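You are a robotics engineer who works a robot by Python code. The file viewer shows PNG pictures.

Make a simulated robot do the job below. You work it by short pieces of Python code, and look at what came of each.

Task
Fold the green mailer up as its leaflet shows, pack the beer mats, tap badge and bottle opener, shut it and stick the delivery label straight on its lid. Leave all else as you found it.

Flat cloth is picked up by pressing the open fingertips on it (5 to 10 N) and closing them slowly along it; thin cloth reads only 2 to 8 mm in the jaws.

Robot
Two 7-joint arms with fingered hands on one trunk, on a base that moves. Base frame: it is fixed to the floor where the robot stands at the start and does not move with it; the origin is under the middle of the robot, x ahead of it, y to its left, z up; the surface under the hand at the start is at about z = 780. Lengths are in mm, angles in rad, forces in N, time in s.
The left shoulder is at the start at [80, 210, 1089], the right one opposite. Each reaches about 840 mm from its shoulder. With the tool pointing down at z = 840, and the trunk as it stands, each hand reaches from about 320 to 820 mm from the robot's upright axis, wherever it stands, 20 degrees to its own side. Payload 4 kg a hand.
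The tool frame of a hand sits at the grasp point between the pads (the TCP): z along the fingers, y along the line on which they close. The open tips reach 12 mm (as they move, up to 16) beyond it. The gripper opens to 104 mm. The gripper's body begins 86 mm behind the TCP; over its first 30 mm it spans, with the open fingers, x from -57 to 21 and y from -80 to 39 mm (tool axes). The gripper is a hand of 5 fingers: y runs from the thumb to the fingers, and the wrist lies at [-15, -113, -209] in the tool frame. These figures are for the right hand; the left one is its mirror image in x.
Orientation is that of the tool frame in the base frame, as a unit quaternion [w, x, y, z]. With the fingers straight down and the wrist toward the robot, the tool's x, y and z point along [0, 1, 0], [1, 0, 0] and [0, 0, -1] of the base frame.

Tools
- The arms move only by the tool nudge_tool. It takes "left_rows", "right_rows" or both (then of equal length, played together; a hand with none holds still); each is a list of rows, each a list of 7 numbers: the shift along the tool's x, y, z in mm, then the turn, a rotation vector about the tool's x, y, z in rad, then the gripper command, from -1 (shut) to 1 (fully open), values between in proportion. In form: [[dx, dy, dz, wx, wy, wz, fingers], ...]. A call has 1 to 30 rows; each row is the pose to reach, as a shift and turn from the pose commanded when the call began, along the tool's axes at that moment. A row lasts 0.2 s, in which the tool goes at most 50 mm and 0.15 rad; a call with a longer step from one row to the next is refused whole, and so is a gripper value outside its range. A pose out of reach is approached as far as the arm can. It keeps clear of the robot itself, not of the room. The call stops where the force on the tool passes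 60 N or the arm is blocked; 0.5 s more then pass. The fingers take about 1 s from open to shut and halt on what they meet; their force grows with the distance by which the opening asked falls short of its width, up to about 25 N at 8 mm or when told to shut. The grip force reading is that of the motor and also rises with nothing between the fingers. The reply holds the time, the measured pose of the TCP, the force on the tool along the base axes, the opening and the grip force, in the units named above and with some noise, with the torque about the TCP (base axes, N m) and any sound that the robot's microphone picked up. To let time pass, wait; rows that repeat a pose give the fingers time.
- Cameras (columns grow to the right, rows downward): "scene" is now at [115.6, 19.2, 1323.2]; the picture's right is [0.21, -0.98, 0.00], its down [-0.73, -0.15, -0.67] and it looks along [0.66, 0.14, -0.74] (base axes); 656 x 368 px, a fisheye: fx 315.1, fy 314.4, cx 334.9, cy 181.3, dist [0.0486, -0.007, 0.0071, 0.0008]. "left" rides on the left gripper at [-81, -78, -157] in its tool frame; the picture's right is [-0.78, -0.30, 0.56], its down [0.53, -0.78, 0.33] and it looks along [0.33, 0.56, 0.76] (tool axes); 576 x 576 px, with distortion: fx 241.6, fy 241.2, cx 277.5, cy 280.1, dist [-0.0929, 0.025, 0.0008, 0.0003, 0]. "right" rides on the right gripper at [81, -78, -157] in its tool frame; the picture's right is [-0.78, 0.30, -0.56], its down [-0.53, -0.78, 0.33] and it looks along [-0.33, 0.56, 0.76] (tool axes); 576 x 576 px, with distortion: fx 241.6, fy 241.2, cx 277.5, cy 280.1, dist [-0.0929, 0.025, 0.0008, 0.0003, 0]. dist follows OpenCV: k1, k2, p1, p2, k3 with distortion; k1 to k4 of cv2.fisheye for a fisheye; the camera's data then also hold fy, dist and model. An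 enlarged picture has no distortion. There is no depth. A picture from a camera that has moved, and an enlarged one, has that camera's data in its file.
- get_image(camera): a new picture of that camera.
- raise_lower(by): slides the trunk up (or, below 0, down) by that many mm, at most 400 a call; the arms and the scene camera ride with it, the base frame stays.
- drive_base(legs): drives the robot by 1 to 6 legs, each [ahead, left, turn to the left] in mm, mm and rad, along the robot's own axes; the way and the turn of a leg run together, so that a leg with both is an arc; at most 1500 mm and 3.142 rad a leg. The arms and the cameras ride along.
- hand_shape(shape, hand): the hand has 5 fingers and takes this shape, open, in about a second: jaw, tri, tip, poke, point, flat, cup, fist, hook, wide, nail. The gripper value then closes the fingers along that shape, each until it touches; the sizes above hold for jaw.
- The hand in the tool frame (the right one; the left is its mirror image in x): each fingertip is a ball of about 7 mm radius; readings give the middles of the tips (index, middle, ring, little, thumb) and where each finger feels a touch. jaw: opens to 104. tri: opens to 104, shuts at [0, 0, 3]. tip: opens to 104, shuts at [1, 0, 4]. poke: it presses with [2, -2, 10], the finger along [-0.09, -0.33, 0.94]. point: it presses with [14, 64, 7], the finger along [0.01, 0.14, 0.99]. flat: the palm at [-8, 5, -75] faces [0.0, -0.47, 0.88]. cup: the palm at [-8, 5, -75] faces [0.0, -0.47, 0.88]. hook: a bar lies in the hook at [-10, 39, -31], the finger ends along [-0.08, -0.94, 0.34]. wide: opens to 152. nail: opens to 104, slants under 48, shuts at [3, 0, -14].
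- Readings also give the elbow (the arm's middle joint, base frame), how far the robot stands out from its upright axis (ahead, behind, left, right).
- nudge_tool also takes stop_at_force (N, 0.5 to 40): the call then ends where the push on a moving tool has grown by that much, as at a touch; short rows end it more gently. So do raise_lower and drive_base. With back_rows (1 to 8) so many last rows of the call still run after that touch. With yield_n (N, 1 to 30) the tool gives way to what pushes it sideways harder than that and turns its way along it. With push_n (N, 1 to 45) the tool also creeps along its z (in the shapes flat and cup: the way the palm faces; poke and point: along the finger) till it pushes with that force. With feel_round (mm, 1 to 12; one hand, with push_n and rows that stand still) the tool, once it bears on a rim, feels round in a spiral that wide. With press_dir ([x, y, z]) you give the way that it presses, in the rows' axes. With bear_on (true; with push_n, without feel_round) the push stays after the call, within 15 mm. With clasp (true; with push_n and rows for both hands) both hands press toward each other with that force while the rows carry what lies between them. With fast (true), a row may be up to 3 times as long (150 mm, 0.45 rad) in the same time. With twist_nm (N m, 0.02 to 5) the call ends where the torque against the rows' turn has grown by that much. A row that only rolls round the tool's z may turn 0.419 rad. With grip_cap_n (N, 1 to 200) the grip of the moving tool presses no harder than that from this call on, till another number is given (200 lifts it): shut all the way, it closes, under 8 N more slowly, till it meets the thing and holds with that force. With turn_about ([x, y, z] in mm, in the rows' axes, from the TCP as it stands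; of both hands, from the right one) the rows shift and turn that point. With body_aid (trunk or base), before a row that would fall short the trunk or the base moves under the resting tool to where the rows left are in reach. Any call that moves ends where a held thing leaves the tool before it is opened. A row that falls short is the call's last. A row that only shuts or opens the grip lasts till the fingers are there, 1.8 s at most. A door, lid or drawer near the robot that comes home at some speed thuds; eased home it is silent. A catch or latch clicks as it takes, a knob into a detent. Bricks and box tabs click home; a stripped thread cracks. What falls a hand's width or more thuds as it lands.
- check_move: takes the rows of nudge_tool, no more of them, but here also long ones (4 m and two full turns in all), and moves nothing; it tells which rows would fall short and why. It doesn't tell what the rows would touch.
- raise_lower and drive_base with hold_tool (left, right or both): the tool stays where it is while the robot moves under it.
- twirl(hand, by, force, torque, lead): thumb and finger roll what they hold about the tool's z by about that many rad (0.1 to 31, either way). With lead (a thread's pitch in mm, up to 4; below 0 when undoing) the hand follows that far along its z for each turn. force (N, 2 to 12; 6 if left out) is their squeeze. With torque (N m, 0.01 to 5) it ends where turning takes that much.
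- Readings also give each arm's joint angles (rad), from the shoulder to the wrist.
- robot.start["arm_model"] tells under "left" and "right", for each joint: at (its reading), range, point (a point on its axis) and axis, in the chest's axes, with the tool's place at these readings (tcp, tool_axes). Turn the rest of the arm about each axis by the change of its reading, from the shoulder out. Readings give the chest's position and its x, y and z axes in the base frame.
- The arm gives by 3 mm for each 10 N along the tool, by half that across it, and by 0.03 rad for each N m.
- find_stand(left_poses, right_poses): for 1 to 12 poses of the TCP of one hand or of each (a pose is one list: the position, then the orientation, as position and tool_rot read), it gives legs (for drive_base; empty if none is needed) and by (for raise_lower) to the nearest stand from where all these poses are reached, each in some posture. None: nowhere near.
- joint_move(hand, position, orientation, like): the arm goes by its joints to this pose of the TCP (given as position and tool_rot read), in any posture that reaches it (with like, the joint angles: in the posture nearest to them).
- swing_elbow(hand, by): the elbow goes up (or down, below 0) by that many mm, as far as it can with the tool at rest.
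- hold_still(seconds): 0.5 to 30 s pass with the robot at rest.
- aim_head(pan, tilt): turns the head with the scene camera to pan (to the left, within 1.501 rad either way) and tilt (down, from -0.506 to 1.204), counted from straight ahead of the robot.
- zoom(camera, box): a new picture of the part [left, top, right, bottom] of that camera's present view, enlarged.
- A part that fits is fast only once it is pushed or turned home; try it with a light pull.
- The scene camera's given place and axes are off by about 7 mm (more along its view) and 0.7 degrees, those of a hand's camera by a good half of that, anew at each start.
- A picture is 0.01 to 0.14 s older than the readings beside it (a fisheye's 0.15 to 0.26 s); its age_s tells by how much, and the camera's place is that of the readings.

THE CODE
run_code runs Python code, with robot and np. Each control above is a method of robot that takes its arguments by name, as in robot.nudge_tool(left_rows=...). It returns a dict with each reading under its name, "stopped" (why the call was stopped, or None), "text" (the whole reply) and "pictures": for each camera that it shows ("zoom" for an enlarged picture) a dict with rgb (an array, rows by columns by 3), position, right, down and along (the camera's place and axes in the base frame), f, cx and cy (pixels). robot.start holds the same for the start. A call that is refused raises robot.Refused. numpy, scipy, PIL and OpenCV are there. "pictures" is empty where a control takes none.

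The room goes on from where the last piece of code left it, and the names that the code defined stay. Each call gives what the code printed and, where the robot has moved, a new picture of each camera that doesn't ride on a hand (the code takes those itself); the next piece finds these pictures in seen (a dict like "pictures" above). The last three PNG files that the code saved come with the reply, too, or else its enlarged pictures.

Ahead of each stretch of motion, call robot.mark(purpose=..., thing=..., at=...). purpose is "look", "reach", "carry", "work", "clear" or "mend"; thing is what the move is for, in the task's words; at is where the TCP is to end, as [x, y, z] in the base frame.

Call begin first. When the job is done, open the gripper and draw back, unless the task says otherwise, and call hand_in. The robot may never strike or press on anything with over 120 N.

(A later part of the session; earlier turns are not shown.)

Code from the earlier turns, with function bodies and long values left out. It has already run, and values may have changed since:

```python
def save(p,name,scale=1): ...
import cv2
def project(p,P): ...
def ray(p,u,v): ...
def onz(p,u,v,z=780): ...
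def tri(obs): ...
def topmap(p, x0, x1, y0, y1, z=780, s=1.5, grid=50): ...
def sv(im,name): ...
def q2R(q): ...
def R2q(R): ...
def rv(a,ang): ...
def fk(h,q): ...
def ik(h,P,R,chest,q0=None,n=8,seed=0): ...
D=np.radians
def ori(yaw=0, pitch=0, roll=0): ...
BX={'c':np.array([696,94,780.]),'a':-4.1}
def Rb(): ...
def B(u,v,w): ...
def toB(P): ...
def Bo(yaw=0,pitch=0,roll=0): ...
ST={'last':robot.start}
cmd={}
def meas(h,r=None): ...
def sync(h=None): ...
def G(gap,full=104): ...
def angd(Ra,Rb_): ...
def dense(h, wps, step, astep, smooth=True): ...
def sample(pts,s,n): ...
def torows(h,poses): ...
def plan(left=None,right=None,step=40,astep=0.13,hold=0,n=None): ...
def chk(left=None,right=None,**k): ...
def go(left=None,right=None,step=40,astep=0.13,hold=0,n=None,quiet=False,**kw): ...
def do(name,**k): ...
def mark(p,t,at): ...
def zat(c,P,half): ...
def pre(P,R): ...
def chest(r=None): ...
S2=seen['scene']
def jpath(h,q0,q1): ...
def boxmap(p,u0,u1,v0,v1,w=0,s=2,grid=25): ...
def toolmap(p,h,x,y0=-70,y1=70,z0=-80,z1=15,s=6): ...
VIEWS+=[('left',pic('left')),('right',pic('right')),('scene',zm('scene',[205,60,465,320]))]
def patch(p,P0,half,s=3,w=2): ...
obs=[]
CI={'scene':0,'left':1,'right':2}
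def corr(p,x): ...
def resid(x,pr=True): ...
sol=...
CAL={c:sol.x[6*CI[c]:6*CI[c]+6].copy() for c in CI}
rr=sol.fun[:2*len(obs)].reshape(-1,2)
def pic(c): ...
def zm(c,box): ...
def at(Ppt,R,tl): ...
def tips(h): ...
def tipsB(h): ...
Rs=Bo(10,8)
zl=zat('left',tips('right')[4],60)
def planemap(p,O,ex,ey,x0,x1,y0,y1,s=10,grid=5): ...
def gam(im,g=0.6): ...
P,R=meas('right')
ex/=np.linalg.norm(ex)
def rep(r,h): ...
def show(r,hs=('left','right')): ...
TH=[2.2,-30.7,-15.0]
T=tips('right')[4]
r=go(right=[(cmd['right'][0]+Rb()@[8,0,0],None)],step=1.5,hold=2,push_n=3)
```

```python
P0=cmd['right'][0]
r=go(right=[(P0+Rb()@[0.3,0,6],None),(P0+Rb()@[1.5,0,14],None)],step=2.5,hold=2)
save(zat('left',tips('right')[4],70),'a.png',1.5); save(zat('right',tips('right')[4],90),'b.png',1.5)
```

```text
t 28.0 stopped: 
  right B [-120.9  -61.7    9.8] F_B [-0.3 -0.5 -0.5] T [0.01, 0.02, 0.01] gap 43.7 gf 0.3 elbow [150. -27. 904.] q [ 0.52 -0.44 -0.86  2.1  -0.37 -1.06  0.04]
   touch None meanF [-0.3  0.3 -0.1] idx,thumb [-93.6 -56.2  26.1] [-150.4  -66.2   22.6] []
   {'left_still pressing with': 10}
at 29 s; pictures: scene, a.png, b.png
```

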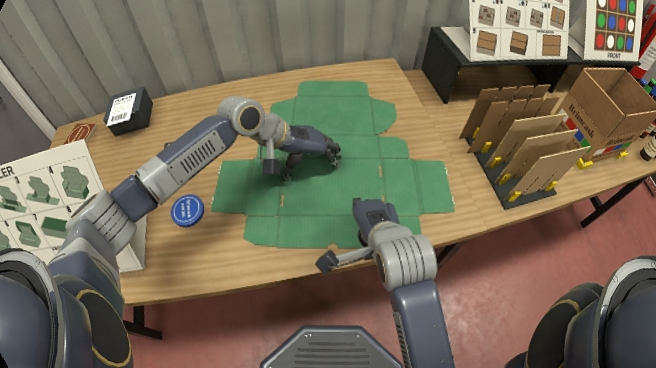

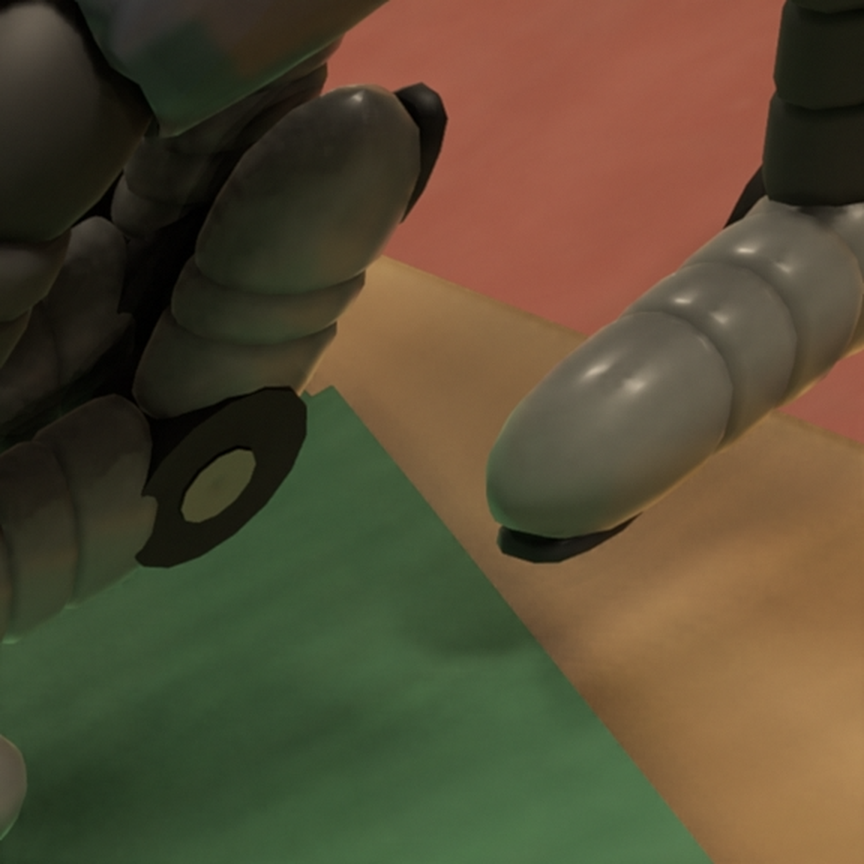

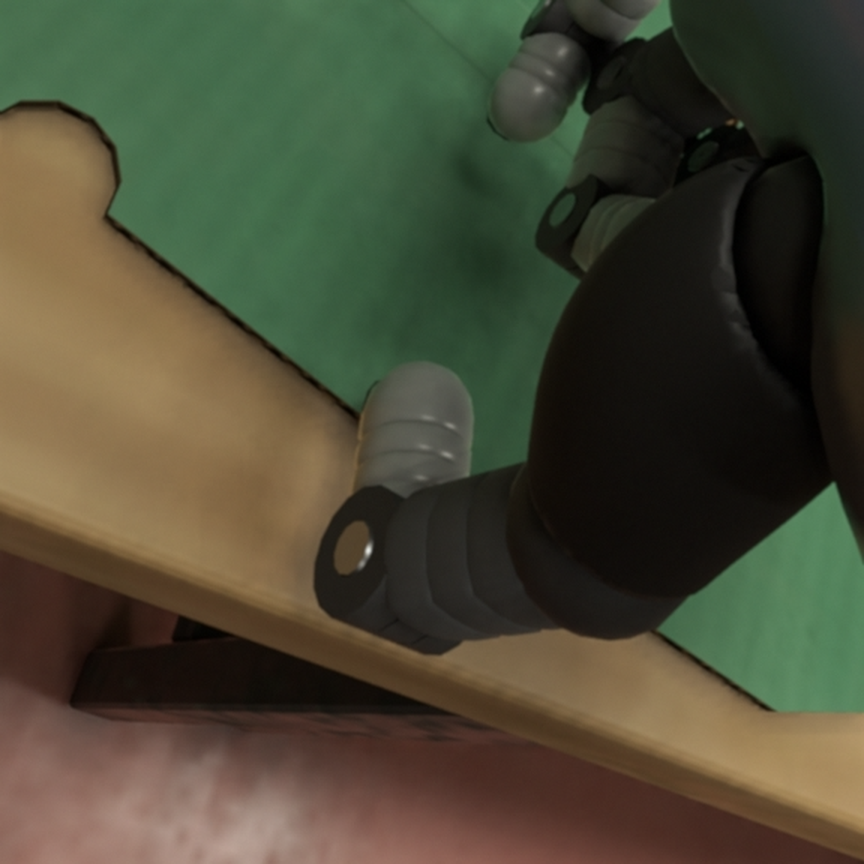

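```python
def T4(R=np.eye(3),t=(0,0,0)):
    M=np.eye(4); M[:3,:3]=R; M[:3,3]=t; return M
def hinge(origin,outdir,ang):
    # child frame: x = outward in the panel, y = along the crease, z = inner face normal; valley fold by ang (deg)
    return T4(rv([0,0,1],D(outdir)),(origin[0],origin[1],0))@T4(rv([0,1,0],-D(ang)))
ANG0=dict(F=0,K=0,eFL=0,eFR=0,eKL=0,eKR=0,SL=0,SR=0,s1L=0,s1R=0,s2L=0,s2R=0,lid=0,wL=0,wR=0,tuck=0)
def model(A=None,tilt=None):
    a=dict(ANG0); a.update(A or {}); out={}
    M=T4(Rb(),BX['c']+[0,0,1.0])
    if tilt is not None: M=M@tilt
    def add(n,M,poly): out[n]=(np.array([[x,y,0,1] for x,y in poly])@M.T)[:,:3]; return M
    add('base',M,[(-76.5,-118.5),(76.5,-118.5),(76.5,118.5),(-76.5,118.5)])
    for k,(su,sv_) in enumerate([(1,1),(1,-1),(-1,1),(-1,-1)]): add('slot%d'%k,M,[(su*25,sv_*110),(su*56,sv_*110),(su*56,sv_*114.5),(su*25,sv_*114.5)])
    F=add('F',M@hinge((-76.5,0),180,a['F']),[(0,-116),(76,-116),(76,-11),(68,-8),(65,0),(68,8),(76,11),(76,116),(0,116)])
    K=add('K',M@hinge((76.5,0),0,a['K']),[(0,-116),(76,-116),(76,116),(0,116)])
    def ear(n,W,s): add(n,W@hinge((0,116*s),90*s,a[n]),[(x,-s*y) for x,y in [(0,2.5),(72,3),(72,57),(48,69.5),(0,73.5)]])
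    ear('eFL',F,-1); ear('eFR',F,1); ear('eKL',K,1); ear('eKR',K,-1)
    for s,n in((1,'L'),(-1,'R')):
        S=add('S'+n,M@hinge((0,118.5*s),90*s,a['S'+n]),[(0,-78),(77.5,-78),(77.5,78),(0,78)])
        S1=add('s1'+n,S@hinge((77.5,0),0,a['s1'+n]),[(0,-74),(6.5,-74),(6.5,74),(0,74)])
        add('s2'+n,S1@hinge((6.5,0),0,a['s2'+n]),[(0,-74),(72.5,-70.5),(72.5,70.5),(0,74)])
    L=add('lid',K@hinge((76,0),0,a['lid']),[(0,-108),(149.5,-108),(149.5,108),(0,108)])
    add('tuck',L@hinge((149.5,0),0,a['tuck']),[(0,-102.5),(52,-102.5),(63,-98),(68,-86),(68,86),(63,98),(52,102.5),(0,102.5)])
    for s,n in((1,'wL'),(-1,'wR')): add(n,L@hinge((0,108*s),90*s,a[n]),[(x,-s*y) for x,y in [(0,2),(20,8),(40,26),(55,48),(65.5,65),(65.5,119),(0,142)]])
    return out
def overlay(p,A=None,scale=1.6,only=None,tilt=None,col=(255,0,255),pts=None):
    im=cv2.resize(np.ascontiguousarray(p['rgb']).astype(np.uint8),None,fx=scale,fy=scale,interpolation=cv2.INTER_CUBIC)
    for n,P in model(A,tilt).items():
        if only and n not in only: continue
        Q=np.concatenate([np.linspace(a,b,8) for a,b in zip(P,np.roll(P,-1,0))])
        uv=(project(p,Q)+0.5)*scale-0.5
        if np.abs(uv).max()<8000: cv2.polylines(im,[np.round(uv*16).astype(np.int32)],True,col,1,cv2.LINE_AA,4)
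    for P in (pts if pts is not None else []):
        u,v=(project(p,P)+0.5)*scale-0.5; cv2.circle(im,(int(u),int(v)),3,(255,255,0),-1)
    return im
def gimg(p):
    im=p['rgb'].astype(np.float32); return (im[...,1]-im[...,0])/(im.sum(-1)+30)
def fitslots(p,search=14,thr=0.8,which=(0,1,2,3)):
    s=3; a=np.arange(22,-22-1e-6,-1/s); U,V=np.meshgrid(a,a,indexing='ij')
    T=cv2.GaussianBlur(np.where((abs(U)<15.5)&(abs(V)<2.2),0.,1.).astype(np.float32),(0,0),2.5); got=[]
    for k,(u,v) in enumerate([(40.5,112.2),(40.5,-112.2),(-40.5,112.2),(-40.5,-112.2)]):
        if k not in which: continue
        I=patch(p,B(u,v,2),22+search)
        if I is None: continue
        m=cv2.matchTemplate(I,T,cv2.TM_CCOEFF_NORMED); r_,c_=np.unravel_index(m.argmax(),m.shape)
        if m.max()>thr: got.append((u,v,-(r_/s-search),-(c_/s-search),m.max()))
    g=np.array(got); print(np.round(g,2).tolist())
    if len(g)<2: return None
    A=np.concatenate([np.c_[np.ones(len(g)),np.zeros(len(g)),-g[:,1]],np.c_[np.zeros(len(g)),np.ones(len(g)),g[:,0]]]); x=np.linalg.lstsq(A,np.r_[g[:,2],g[:,3]],rcond=None)[0]
    print('du,dv,dang',np.round([x[0],x[1],np.degrees(x[2])],2).tolist()); return x
def applyfit(x): BX['c']=B(x[0],x[1],0); BX['a']+=np.degrees(x[2])
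Z=zm('scene',[195,60,475,340]); x=fitslots(Z); applyfit(x); print(BX)
sv(overlay(Z),'a.png')
S2c=corr(S2,CAL['scene']); Sc=pic('scene')
sv(topmap(Z,400,720,-280,420,s=2),'b.png')
```

```text
[[40.5, -112.2, 2.67, 0.33, 0.96], [-40.5, 112.2, 1.33, -0.67, 0.97]]
du,dv,dang [2.0, -0.17, 0.38]
{'c': array([694.1,  90.7, 780. ]), 'a': np.float64(-3.317265486217427)}
at 32 s; pictures: a.png, b.png
```

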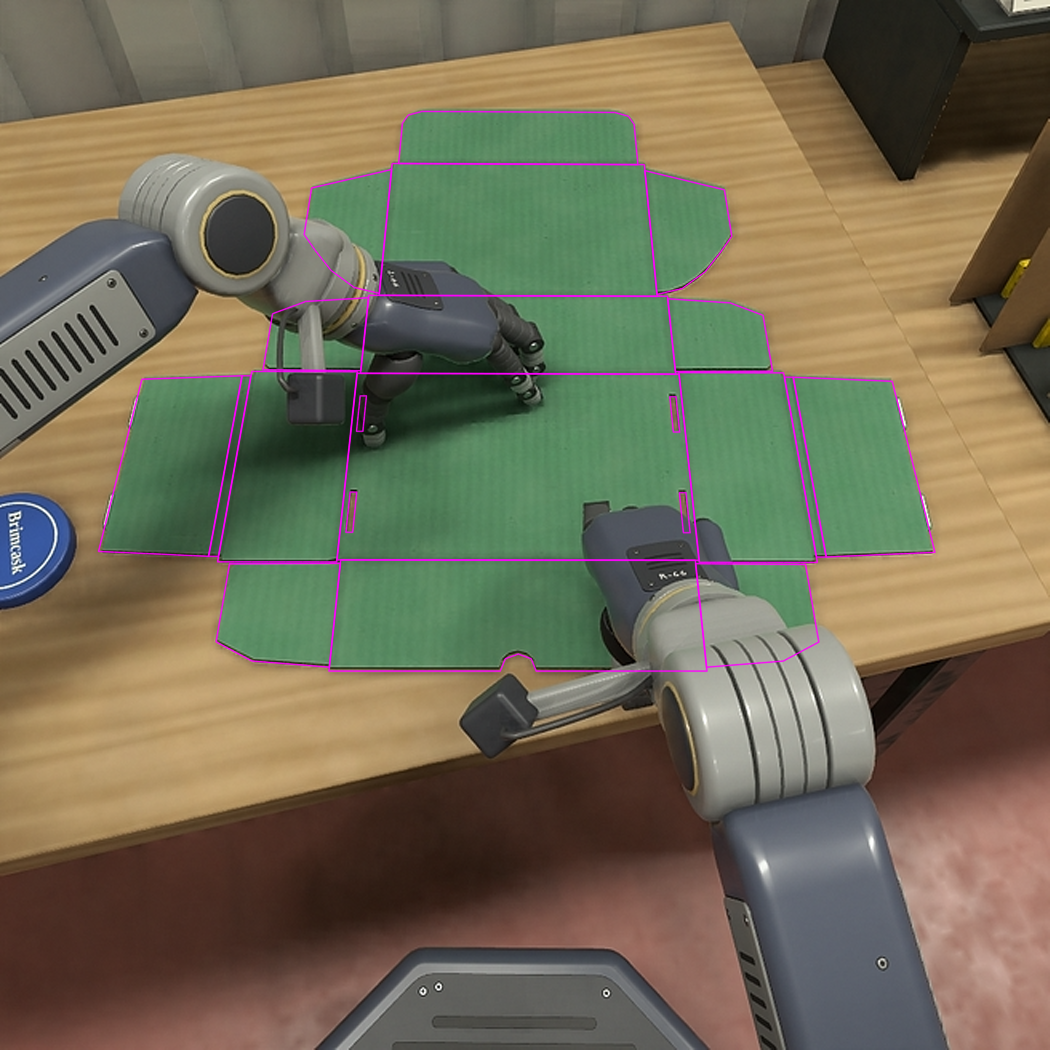

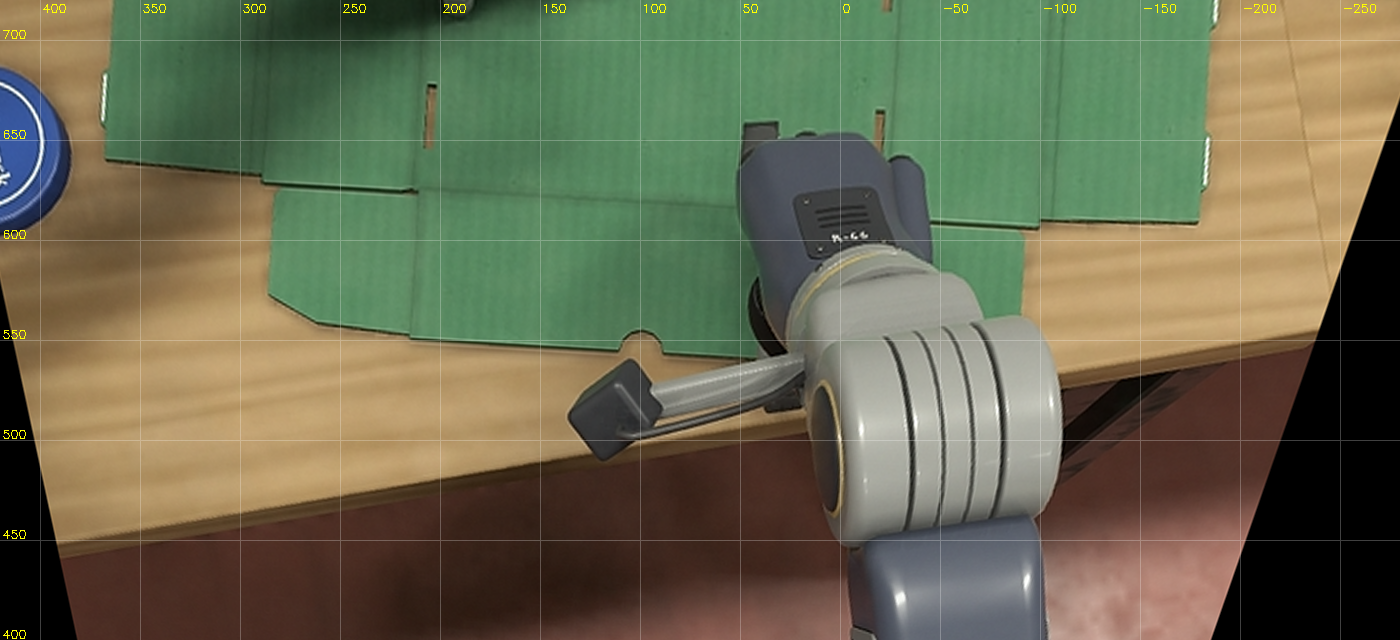

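```python
TA=9.43; EDGE=np.array([499.2,90.7,780.]); TN=np.array([np.cos(D(TA)),np.sin(D(TA)),0])
sync('right')
mark('reach','green mailer right side panel',B(0,-170,12))
Rw=[(B(-90,-100,40),Bo(25,3),G(70)),(B(-15,-160,35),Bo(42,0),1),(B(0,-170,21),Bo(45,0),1)]
chk(right=Rw)
r=go(right=Rw,hold=1); print(r['right_fingertips'])
r=go(right=[(cmd['right'][0]-[0,0,16],None)],step=3,stop_at_force=6)
```

```text
every row is in reach
right fingertips at the last pose, as now bent (base frame): [[706.0, -60.0, 814.0], [688.0, -89.0, 847.0], [696.0, -103.0, 854.0], [703.0, -113.0, 861.0], [661.0, -98.0, 815.0]]
t 34.3 stopped: 
  right B [   1.4 -171.1   18.5] F_B [ 0.2 -0.4  0.2] T [-0.01, 0.01, -0.02] gap 97.2 gf 0.1 elbow [ 334. -158.  882.] q [ 0.64  0.35 -0.62  1.65  0.66 -1.45 -0.71]
   touch None meanF None idx,thumb [  42.5 -130.2   16.6] [ -40.8 -212.4   17.7] []
   {'left_still pressing with': 10}
[[0.0, 57.9, 2.2], [-8.7, -3.9, -47.8], [-24.8, -7.3, -54.8], [-36.2, -7.4, -61.7], [0.5, -59.1, 0.5]]
t 36.1 stopped: stopped in row 6 (right hand): the force on the tool changed by as much as was asked; the commanded pose now l
  right B [   0.1 -169.2   10.5] F_B [ 0.1 -1.2  2.8] T [-0.06, -0.01, 0.0] gap 89.1 gf 0.1 elbow [ 330. -156.  881.] q [ 0.64  0.34 -0.62  1.64  0.65 -1.43 -0.73]
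   touch [[-0.1, 59.4, 8.0], None, None, None, [1.1, -59.2, 8.2]] meanF None idx,thumb [  41.6 -126.8    9.6] [ -42.1 -210.5    9.7] []
   {'left_still pressing with': 10}
at 36 s; pictures: scene
```

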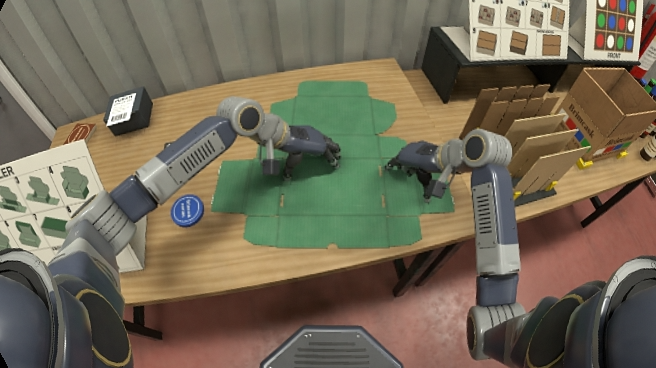

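```python
r=go(right=[(None,None)],hold=3,push_n=8,bear_on=True)
dist=(BX['c']-EDGE)@TN; cT=BX['c']-TN*(dist-54); dA=TA-BX['a']
x,y,hd=r['robot x, y, heading']; rp=np.array([x,y,780.])
rT=cT+rv([0,0,1],D(dA))@(rp-BX['c']); leg=rv([0,0,1],-hd)@(rT-rp)
print(dist,cT,dA,rT,leg)
mark('carry','green mailer blank to the table edge',cT+rv([0,0,1],D(dA))@(meas('left')[0]-BX['c']))
r=do('drive_base',legs=[[float(leg[0]),float(leg[1]),float(D(dA))]])
BX['c']=cT; BX['a']=TA
show(r); print(r['robot x, y, heading'])
Z=zm('scene',[195,60,475,340]); x=fitslots(Z,search=25); sv(overlay(Z),'a.png')
```

```text
t 39.4 stopped: 
  right B [   0.  -168.9   13.5] F_B [0.  0.  9.5] T [0.2, -0.18, -0.04] gap 85.9 gf 0.1 elbow [ 330. -156.  881.] q [ 0.64  0.34 -0.62  1.64  0.65 -1.43 -0.73]
   touch [[2.9, 55.9, 10.2], None, None, None, [2.9, -59.1, 8.4]] meanF [0.2 0.1 7.8] idx,thumb [  36.2 -131.8   10.6] [ -40.  -206.9   10.4] []
   {'left_still pressing with': 10, 'right_still pressing with': 8}
192.22171369264117 [557.7  68.  780. ] 12.747265486217426 [ 75.5  -9.3 780. ] [-121.7 -139.8    0. ]
t 41.5 stopped: 
  left B [49.1 30.5 12.3] F_B [-0.5 -0.8  8.1] T [-0.41, -0.32, -0.15] gap 98.0 gf 0.0 elbow [304. 382. 992.] q [ 0.61  0.95 -1.42  1.33  1.32 -0.99 -0.66]
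   touch [None, [7.9, 61.7, 10.4], None, None, [0.1, -59.7, 8.9]] meanF None idx,thumb [ 62.5 -26.4  10.1] [30.8 86.5  9.6] []
  right B [  13.7 -183.9   13. ] F_B [-2.  -1.6  8. ] T [0.37, -0.21, 0.07] gap 92.4 gf 0.1 elbow [ 275. -266.  881.] q [ 0.65  0.34 -0.62  1.64  0.66 -1.43 -0.73]
   touch [[2.3, 52.8, 11.2], None, None, None, None] meanF None idx,thumb [  46.5 -148.8    8. ] [ -27.4 -225.7   10.4] []
[95.0, -20.6, 0.153]
[]
at 42 s; pictures: scene, a.png
```

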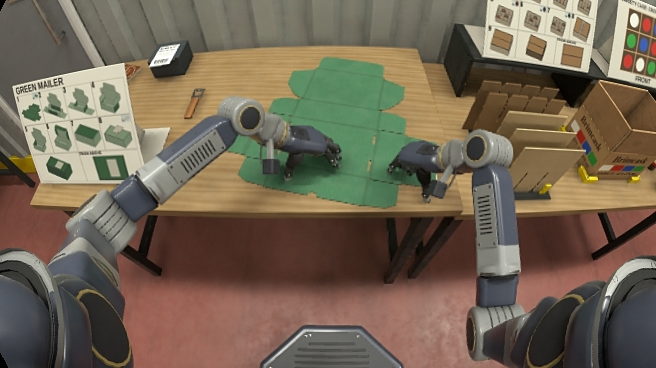

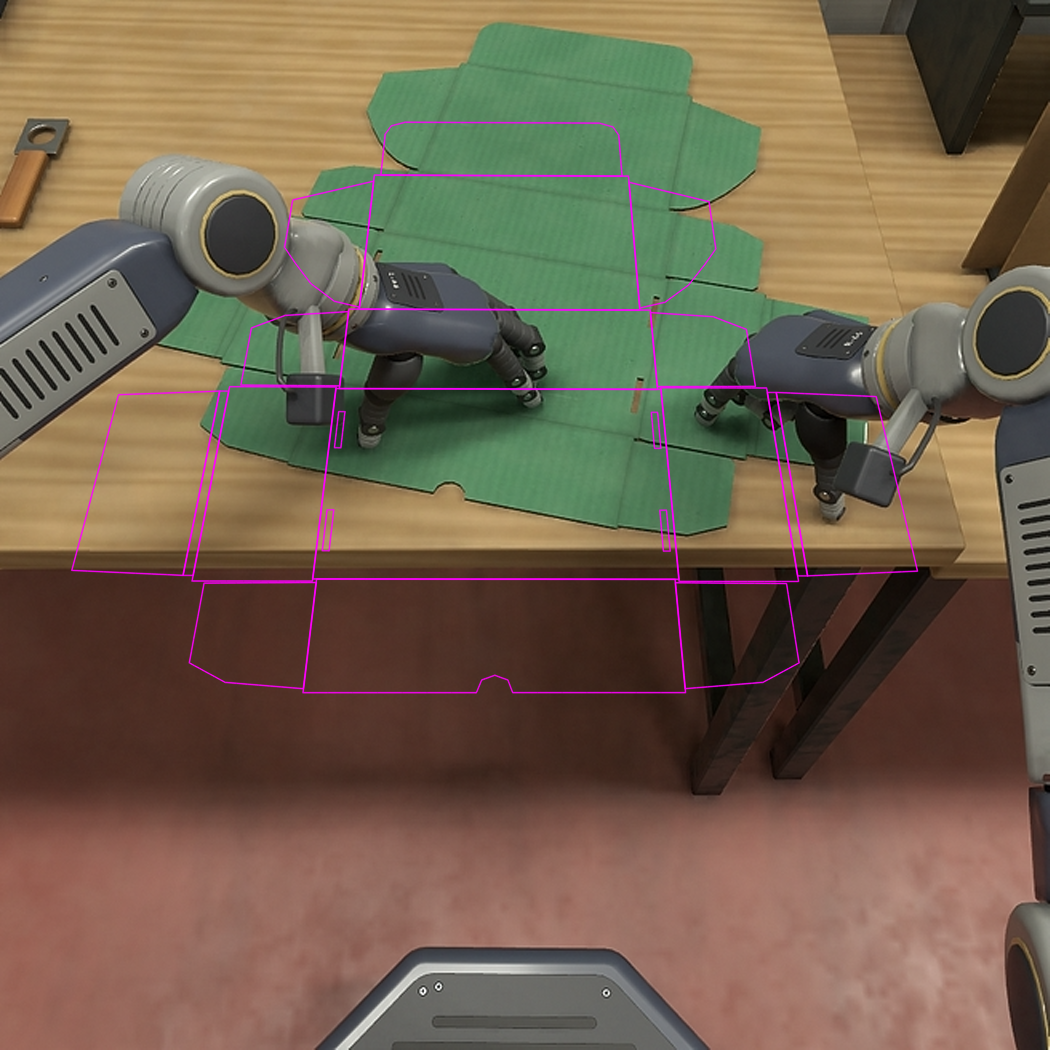

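```python
BXT=dict(BX)
BX['c']=np.array([694.1,90.7,780.]); BX['a']=-3.32
x=fitslots(Z,search=30)
sv(boxmap(Z,-180,390,-300,300,w=2,s=1.8),'a.png')
save(zat('left',tips('left')[1],45),'b.png',1.3); save(zat('scene',tips('left')[1]*0.5+tips('left')[4]*0.5,40),'c.png',1.3)
print(r['text'])
```

```text
[[40.5, -112.2, -4.33, -1.0, 0.96], [-40.5, -112.2, -4.67, -1.0, 0.96]]
du,dv,dang [-4.5, -1.0, 0.0]
t: 41.5
left_position: [601.1, 106.2, 792.3]
left_tool_rot: [0.008, 0.969, 0.246, 0.006]
left_force: [-0.4, -0.9, 8.1]
left_torque: [-0.41, -0.32, -0.15]
left_finger_gap: 98.0
left_grasp_force: 0.0
left_shape: jaw
left_fingertips: [[-5.9, 58.2, 3.2], [9.8, 60.6, 4.8], [27.7, 60.5, 0.8], [43.0, 57.1, -19.4], [1.0, -58.9, 1.6]]
left_touch: [-, [7.9, 61.7, 10.4], -, -, [0.1, -59.7, 8.9]]
left_joint angles: [0.607, 0.955, -1.422, 1.333, 1.319, -0.991, -0.661]
left_elbow: [304.4, 381.6, 992.4]
right_position: [601.3, -111.1, 793.0]
right_tool_rot: [0.001, 0.305, 0.952, 0.008]
right_force: [-1.7, -1.9, 8.0]
right_torque: [0.37, -0.21, 0.07]
right_finger_gap: 92.4
right_grasp_force: 0.1
right_shape: nail
right_fingertips: [[1.5, 47.9, 5.8], [-8.7, -3.9, -47.8], [-24.8, -7.3, -54.8], [-36.2, -7.4, -61.7], [-0.5, -58.7, 1.7]]
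right_touch: [[2.3, 52.8, 11.2], -, -, -, -]
right_joint angles: [0.646, 0.337, -0.616, 1.641, 0.658, -1.426, -0.735]
right_elbow: [275.4, -265.5, 881.3]
trunk travel left (down, up): [-545.0, 295.0]
robot x, y, heading: [95.0, -20.6, 0.153]
stands out: [587.0, 270.0, 442.0, 321.0]
chest position: [95.6, -19.2, 1169.5]
chest axes: [[0.9884, 0.152, -0.0003], [-0.152, 0.9884, 0.0001], [0.0003, 0.0, 1.0]]
head pan, tilt: [0.0, 1.0]
at 43 s; pictures: a.png, b.png, c.png
```

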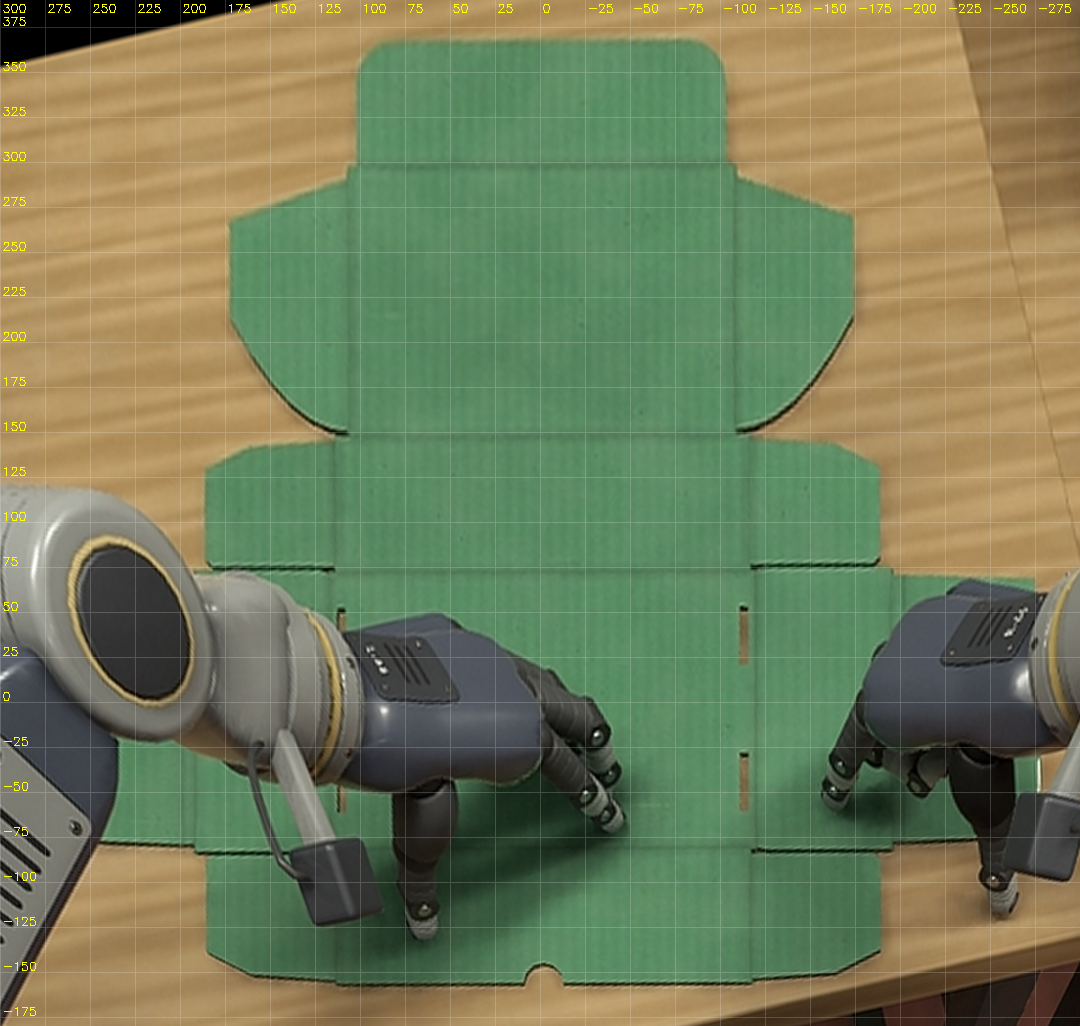

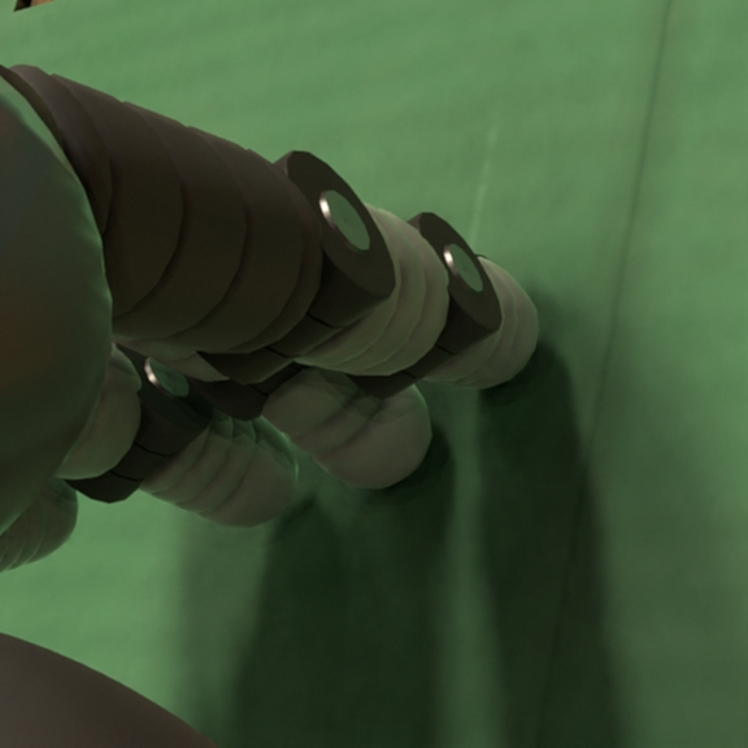

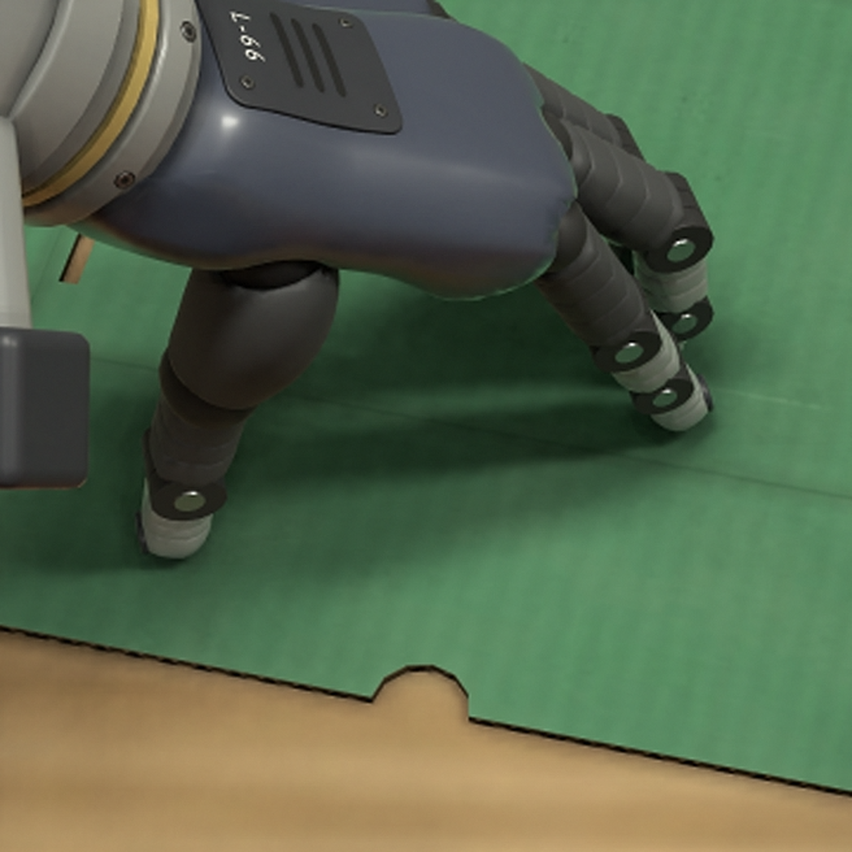

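```python
applyfit(x); print(BX)
sync()
LM=[10.8,59.2,4.1]; RI=[0,57.9,2.2]
RL=Bo(-12,-5); RR=Bo(12,-6)
mark('mend','green mailer far edges of the side panels',at(B(86,232,7),RL,LM))
Lw=[(cmd['left'][0]+[0,0,22],None),(at(B(60,200,40),RL,LM),RL),(at(B(86,232,17),RL,LM),RL)]
Rw=[(cmd['right'][0]+[0,0,22],None),(at(B(60,-222,35),RR,RI),RR),(at(B(86,-232,17),RR,RI),RR)]
chk(Lw,Rw)
r=go(Lw,Rw,hold=1)
print(tipsB('left'),tipsB('right'))
```

```text
{'c': array([689.5,  90. , 780. ]), 'a': np.float64(-3.32)}
every row is in reach
left fingertips at the last pose, as now bent (base frame): [[783.0, 302.0, 798.0], [786.0, 319.0, 797.0], [794.0, 334.0, 801.0], [796.0, 349.0, 820.0], [672.0, 338.0, 809.0]]
right fingertips at the last pose, as now bent (base frame): [[763.0, -147.0, 797.0], [709.0, -164.0, 853.0], [709.0, -180.0, 861.0], [710.0, -191.0, 868.0], [648.0, -164.0, 810.0]]
t 45.3 stopped: 
  left B [ 24.3 233.7  25.8] F_B [-0.7 -0.1 -0.4] T [0.01, 0.02, 0.02] gap 98.1 gf 0.1 elbow [ 339.  389. 1043.] q [ 0.54  1.15 -1.24  0.78  1.2  -0.95 -0.29]
   touch None meanF None idx,thumb [ 79.4 215.8  17.7] [-33.6 245.7  29.7] []
  right B [  29.8 -244.    24.9] F_B [-0.2 -0.4 -0.1] T [0.0, 0.01, 0.0] gap 99.2 gf 0.0 elbow [ 349. -265.  910.] q [ 0.43  0.58 -0.53  1.4   0.24 -1.36  0.12]
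   touch None meanF None idx,thumb [  86.3 -231.2   16.8] [ -27.3 -256.8   29.2] []
[[ 79.4 215.8  17.7]
 [ 84.4 232.6  17.6]
 [ 88.9 248.1  19.8]
 [ 90.5 263.5  40.1]
 [-33.6 245.7  29.7]] [[  86.3 -231.2   16.8]
 [  32.7 -252.6   72.8]
 [  33.4 -268.9   80. ]
 [  36.4 -280.    86.9]
 [ -27.3 -256.8   29.2]]
at 45 s; pictures: scene
```

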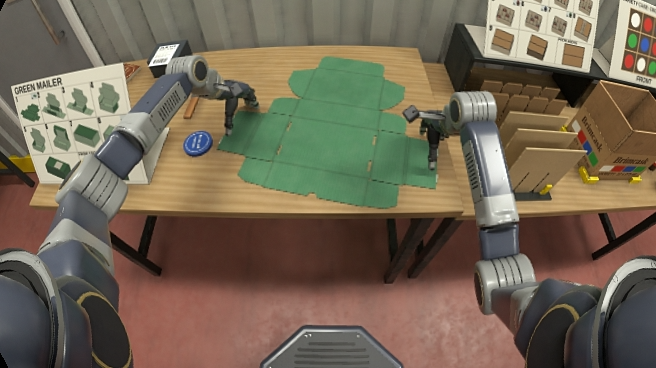

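```python
sync()
r=go([(cmd['left'][0]+Rb()@[2,0,-8],None)],[(cmd['right'][0]+Rb()@[-2,0,-8],None)],step=8,quiet=True)
r=go([(None,None)],[(None,None)],hold=2,push_n=2.5)
B0=dict(BX); dA=TA-BX['a']; dist=(BX['c']-EDGE)@TN
mid=D(BX['a']+dA/2); ch=(dist-54)/np.cos(D(dA/2)); cT=BX['c']-ch*np.array([np.cos(mid),np.sin(mid),0])
pole=(BX['c']+cT)/2+np.array([np.sin(mid),-np.cos(mid),0])*ch/2/np.tan(D(dA/2)); print(cT,pole)
start={h:(cmd[h][0]+Rb()@[78-tipsB(h)[0][0],0,0],cmd[h][1]) for h in cmd}
def arc(h,t):
    Rz=rv([0,0,1],D(dA*t)); P,R=start[h]; Q=pole+Rz@(P-pole); Q[2]=cmd[h][0][2]; return (Q,Rz@R)
def setbox(t): BX['c']=pole+rv([0,0,1],D(dA*t))@(B0['c']-pole); BX['a']=B0['a']+dA*t
mark('carry','green mailer blank to the table edge',arc('left',1)[0])
r=go([arc('left',t) for t in (0,0.1,0.2)],[arc('right',t) for t in (0,0.1,0.2)],step=7,push_n=2.5)
setbox(0.2)
Z=zm('scene',[195,40,475,320]); x=fitslots(Z,search=25); sv(overlay(Z),'a.png')
```

```text
t 49.8 stopped: 
  left B [ 26.6 234.7  16.6] F_B [-1.1 -0.2  4.1] T [-0.02, -0.2, -0.04] gap 98.2 gf 0.3 elbow [ 342.  385. 1036.] q [ 0.52  1.14 -1.23  0.74  1.2  -0.92 -0.32]
   touch [None, [8.5, 60.6, 12.0], None, None, None] meanF [-0.3 -0.1  1.2] idx,thumb [ 81.8 216.6   8.7] [-31.2 246.8  20.3] []
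  right B [  28.9 -244.5   14.2] F_B [-0.2 -0.2  1.1] T [-0.03, -0.03, 0.02] gap 99.2 gf 0.1 elbow [ 345. -266.  905.] q [ 0.43  0.57 -0.53  1.38  0.23 -1.33  0.11]
   touch [[0.2, 59.7, 8.6], None, None, None, None] meanF [0.3 0.  0.4] idx,thumb [  85.3 -231.7    6.1] [ -28.3 -257.3   18.5] []
[555.3  82.8 780. ] [ 654.5 -514.6  780. ]
t 51.4 stopped: 
  left B [-13.8 234.4  16.9] F_B [1.3 0.2 2.3] T [-0.04, -0.14, 0.0] gap 95.6 gf 0.1 elbow [ 301.  406. 1017.] q [ 0.7   1.06 -1.28  1.02  1.07 -0.96 -0.14]
   touch [None, [9.5, 57.0, 9.4], None, None, None] meanF None idx,thumb [ 42.1 219.1   9.1] [-72.2 243.7  20.4] []
  right B [   6.5 -243.3   13.7] F_B [ 0.6 -0.1  1.5] T [0.06, -0.15, -0.04] gap 97.0 gf 0.0 elbow [ 326. -264.  899.] q [ 0.46  0.5  -0.54  1.48  0.23 -1.36  0.07]
   touch [[1.2, 60.0, 7.3], None, None, None, None] meanF None idx,thumb [  62.9 -229.1    5.3] [ -50.2 -258.2   18. ] []
[[40.5, 112.2, 5.0, -1.67, 0.96], [40.5, -112.2, 2.33, -1.0, 0.96], [-40.5, 112.2, 5.33, -0.67, 0.96], [-40.5, -112.2, 2.33, 0.33, 0.95]]
du,dv,dang [3.75, -0.75, -0.74]
at 51 s; pictures: scene, a.png
```

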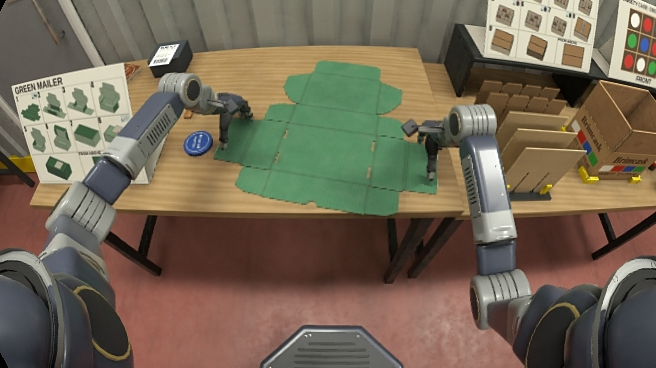

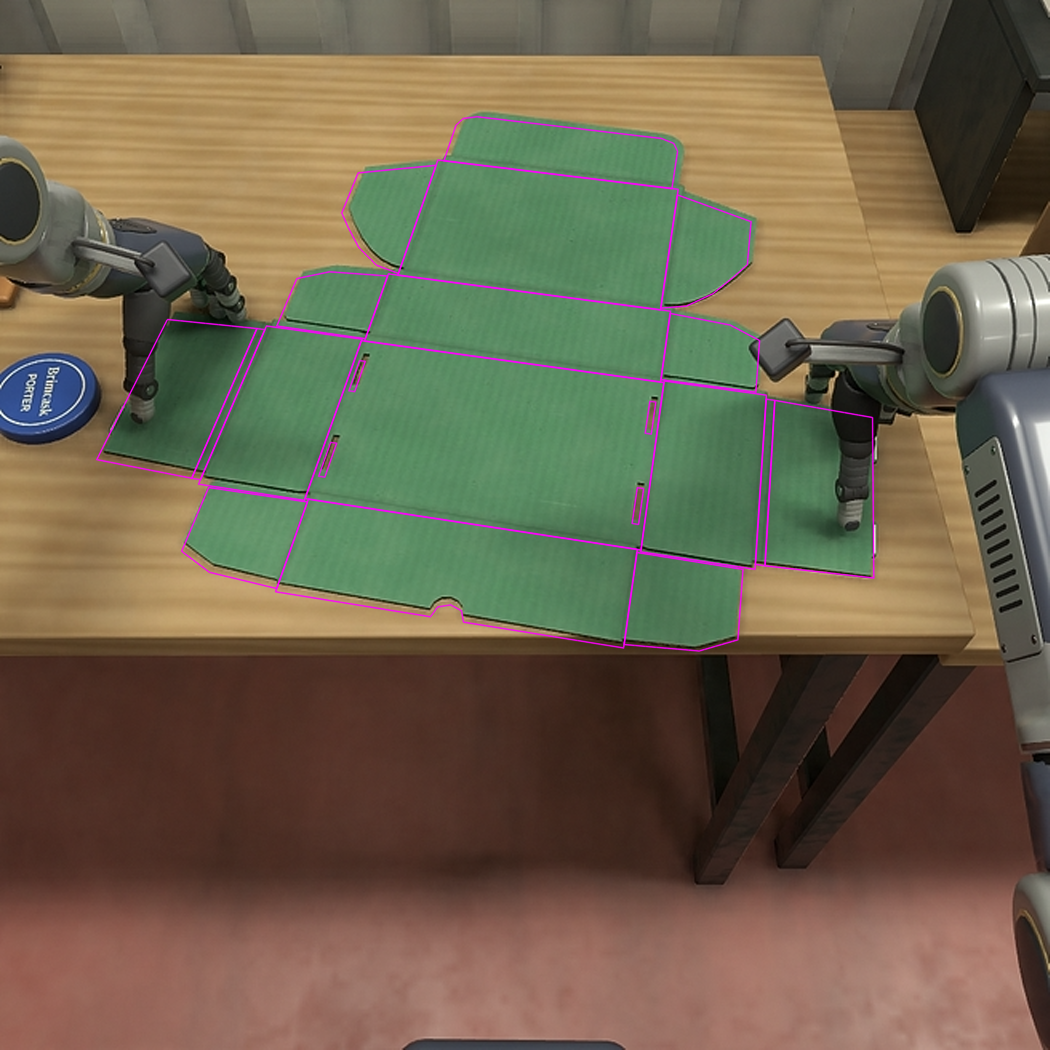

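```python
for h,d in (('left',-6),('right',-1)): start[h]=(start[h][0]+rv([0,0,1],D(B0['a']))@[d,0,0],start[h][1])
ts=np.linspace(0.3,1,8)
r=go([arc('left',t) for t in ts],[arc('right',t) for t in ts],step=11,push_n=2.5)
setbox(1)
Z=zm('scene',[185,60,475,350]); x=fitslots(Z,search=25); applyfit(x); print(BX,(BX['c']-EDGE)@TN); sv(overlay(Z),'a.png')
```

```text
t 57.0 stopped: 
  left B [-132.7  224.    18.3] F_B [ 1.  -0.2  1.6] T [0.02, -0.09, 0.0] gap 103.7 gf 0.1 elbow [150. 410. 954.] q [ 1.27  0.78 -1.51  1.74  0.69 -1.18  0.18]
   touch [None, [10.8, 60.5, 10.6], None, None, None] meanF None idx,thumb [-75.2 216.2  10.3] [-193.1  226.2   21.7] []
  right B [ -44.3 -245.6   14.9] F_B [-0.6  0.6  0.8] T [-0.01, -0.11, 0.04] gap 91.4 gf 0.1 elbow [ 272. -256.  877.] q [ 0.57  0.32 -0.55  1.71  0.28 -1.45 -0.18]
   touch [[3.1, 55.4, 9.9], None, None, None, None] meanF None idx,thumb [   2.9 -224.6    4.4] [ -98.2 -268.7   19.3] []
[[40.5, 112.2, -1.0, -3.0, 0.96], [40.5, -112.2, -6.0, -2.0, 0.96], [-40.5, 112.2, -0.0, -1.0, 0.96], [-40.5, -112.2, -5.0, -0.0, 0.93]]
du,dv,dang [-3.0, -1.5, -1.29]
{'c': array([552.5,  80.8, 780. ]), 'a': np.float64(8.137440516315555)} 50.99999999999994
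at 57 s; pictures: scene, a.png
```

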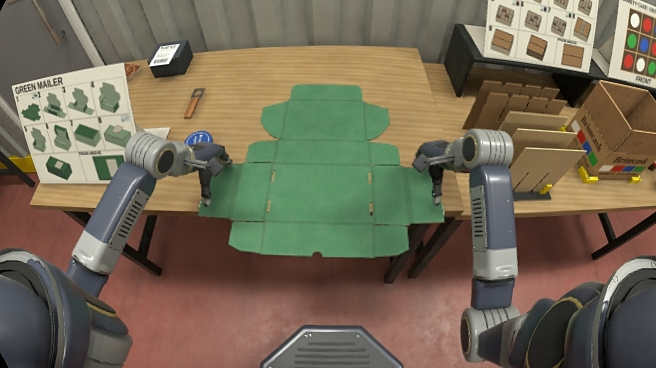

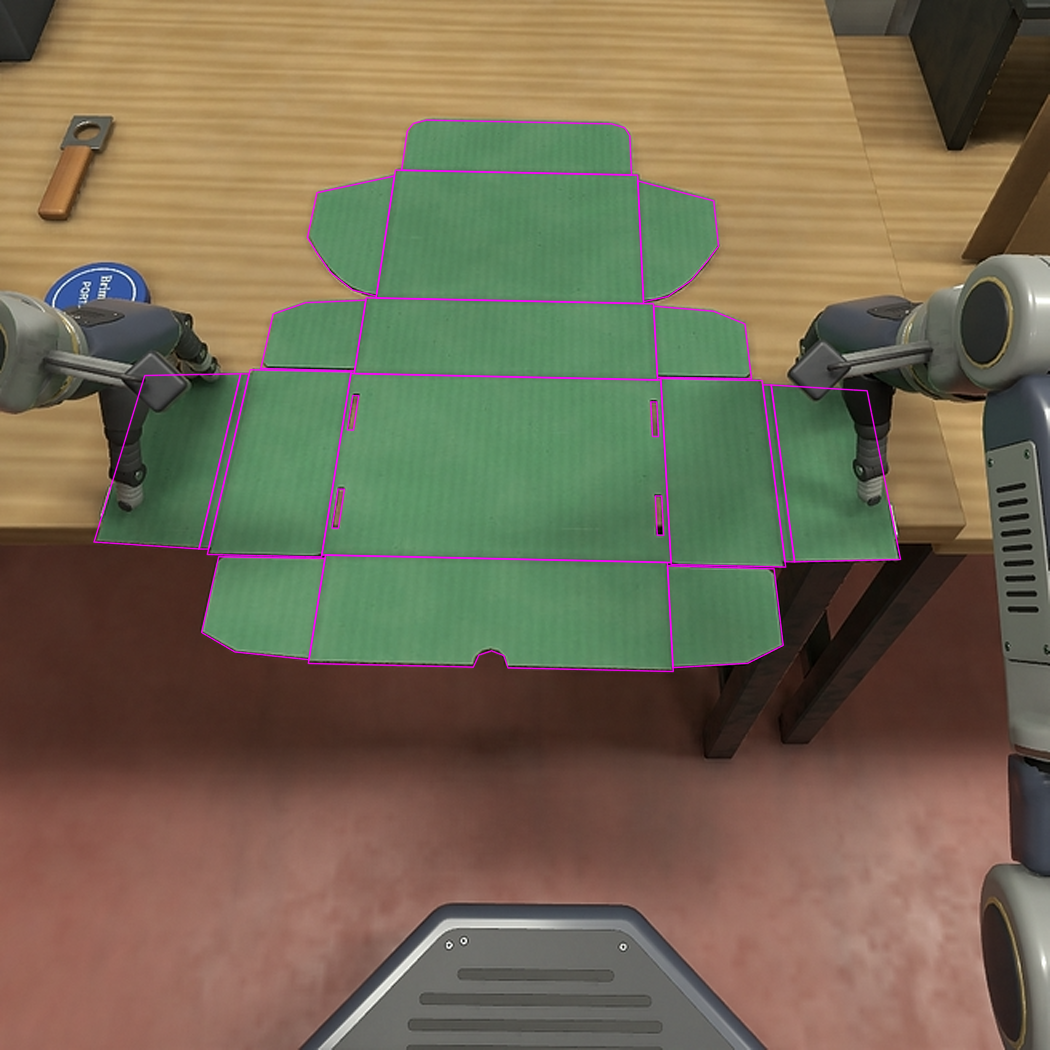

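```python
r=go(left=[(cmd['left'][0]+Rb()@[-9,0,0],None)],step=4,hold=1,quiet=True)
Z=zm('scene',[185,60,475,350]); x=fitslots(Z,search=12); applyfit(x); print(BX,(BX['c']-EDGE)@TN)
# rack corners from two stands
S2c=corr(S2,CAL['scene']); Sc=pic('scene')
save(zm('scene',[440,60,600,220]),'a.png',1.5)
PK=[2,-2,10]
RL=Bo(-40,18); RR=Bo(0,-5); NI=[0.7,29.2,-13.8]
Lw=[(cmd['left'][0]+[0,0,30],None),(at(B(-68,30,35),RL,PK),RL)]
Rw=[(cmd['right'][0]+[0,0,30],None),(at(B(300,-145,100),RR,NI),RR,G(44))]
chk(Lw,Rw)
```

```text
[[40.5, 112.2, -5.67, -0.67, 0.96], [40.5, -112.2, -3.67, 0.33, 0.96], [-40.5, 112.2, -3.0, -1.0, 0.94], [-40.5, -112.2, -2.67, -0.33, 0.95]]
du,dv,dang [-3.75, -0.42, 0.3]
{'c': array([548.9,  79.9, 780. ]), 'a': np.float64(8.44175572808955)} 47.24155523781787
every row is in reach
left fingertips at the last pose, as now bent (base frame): [[520.0, 64.0, 840.0], [530.0, 78.0, 840.0], [538.0, 92.0, 844.0], [539.0, 110.0, 861.0], [427.0, 128.0, 806.0]]
right fingertips at the last pose, as now bent (base frame): [[885.0, -18.0, 859.0], [839.0, -35.0, 916.0], [839.0, -51.0, 924.0], [840.0, -62.0, 931.0], [779.0, -35.0, 872.0]]
at 61 s; pictures: scene, a.png
```

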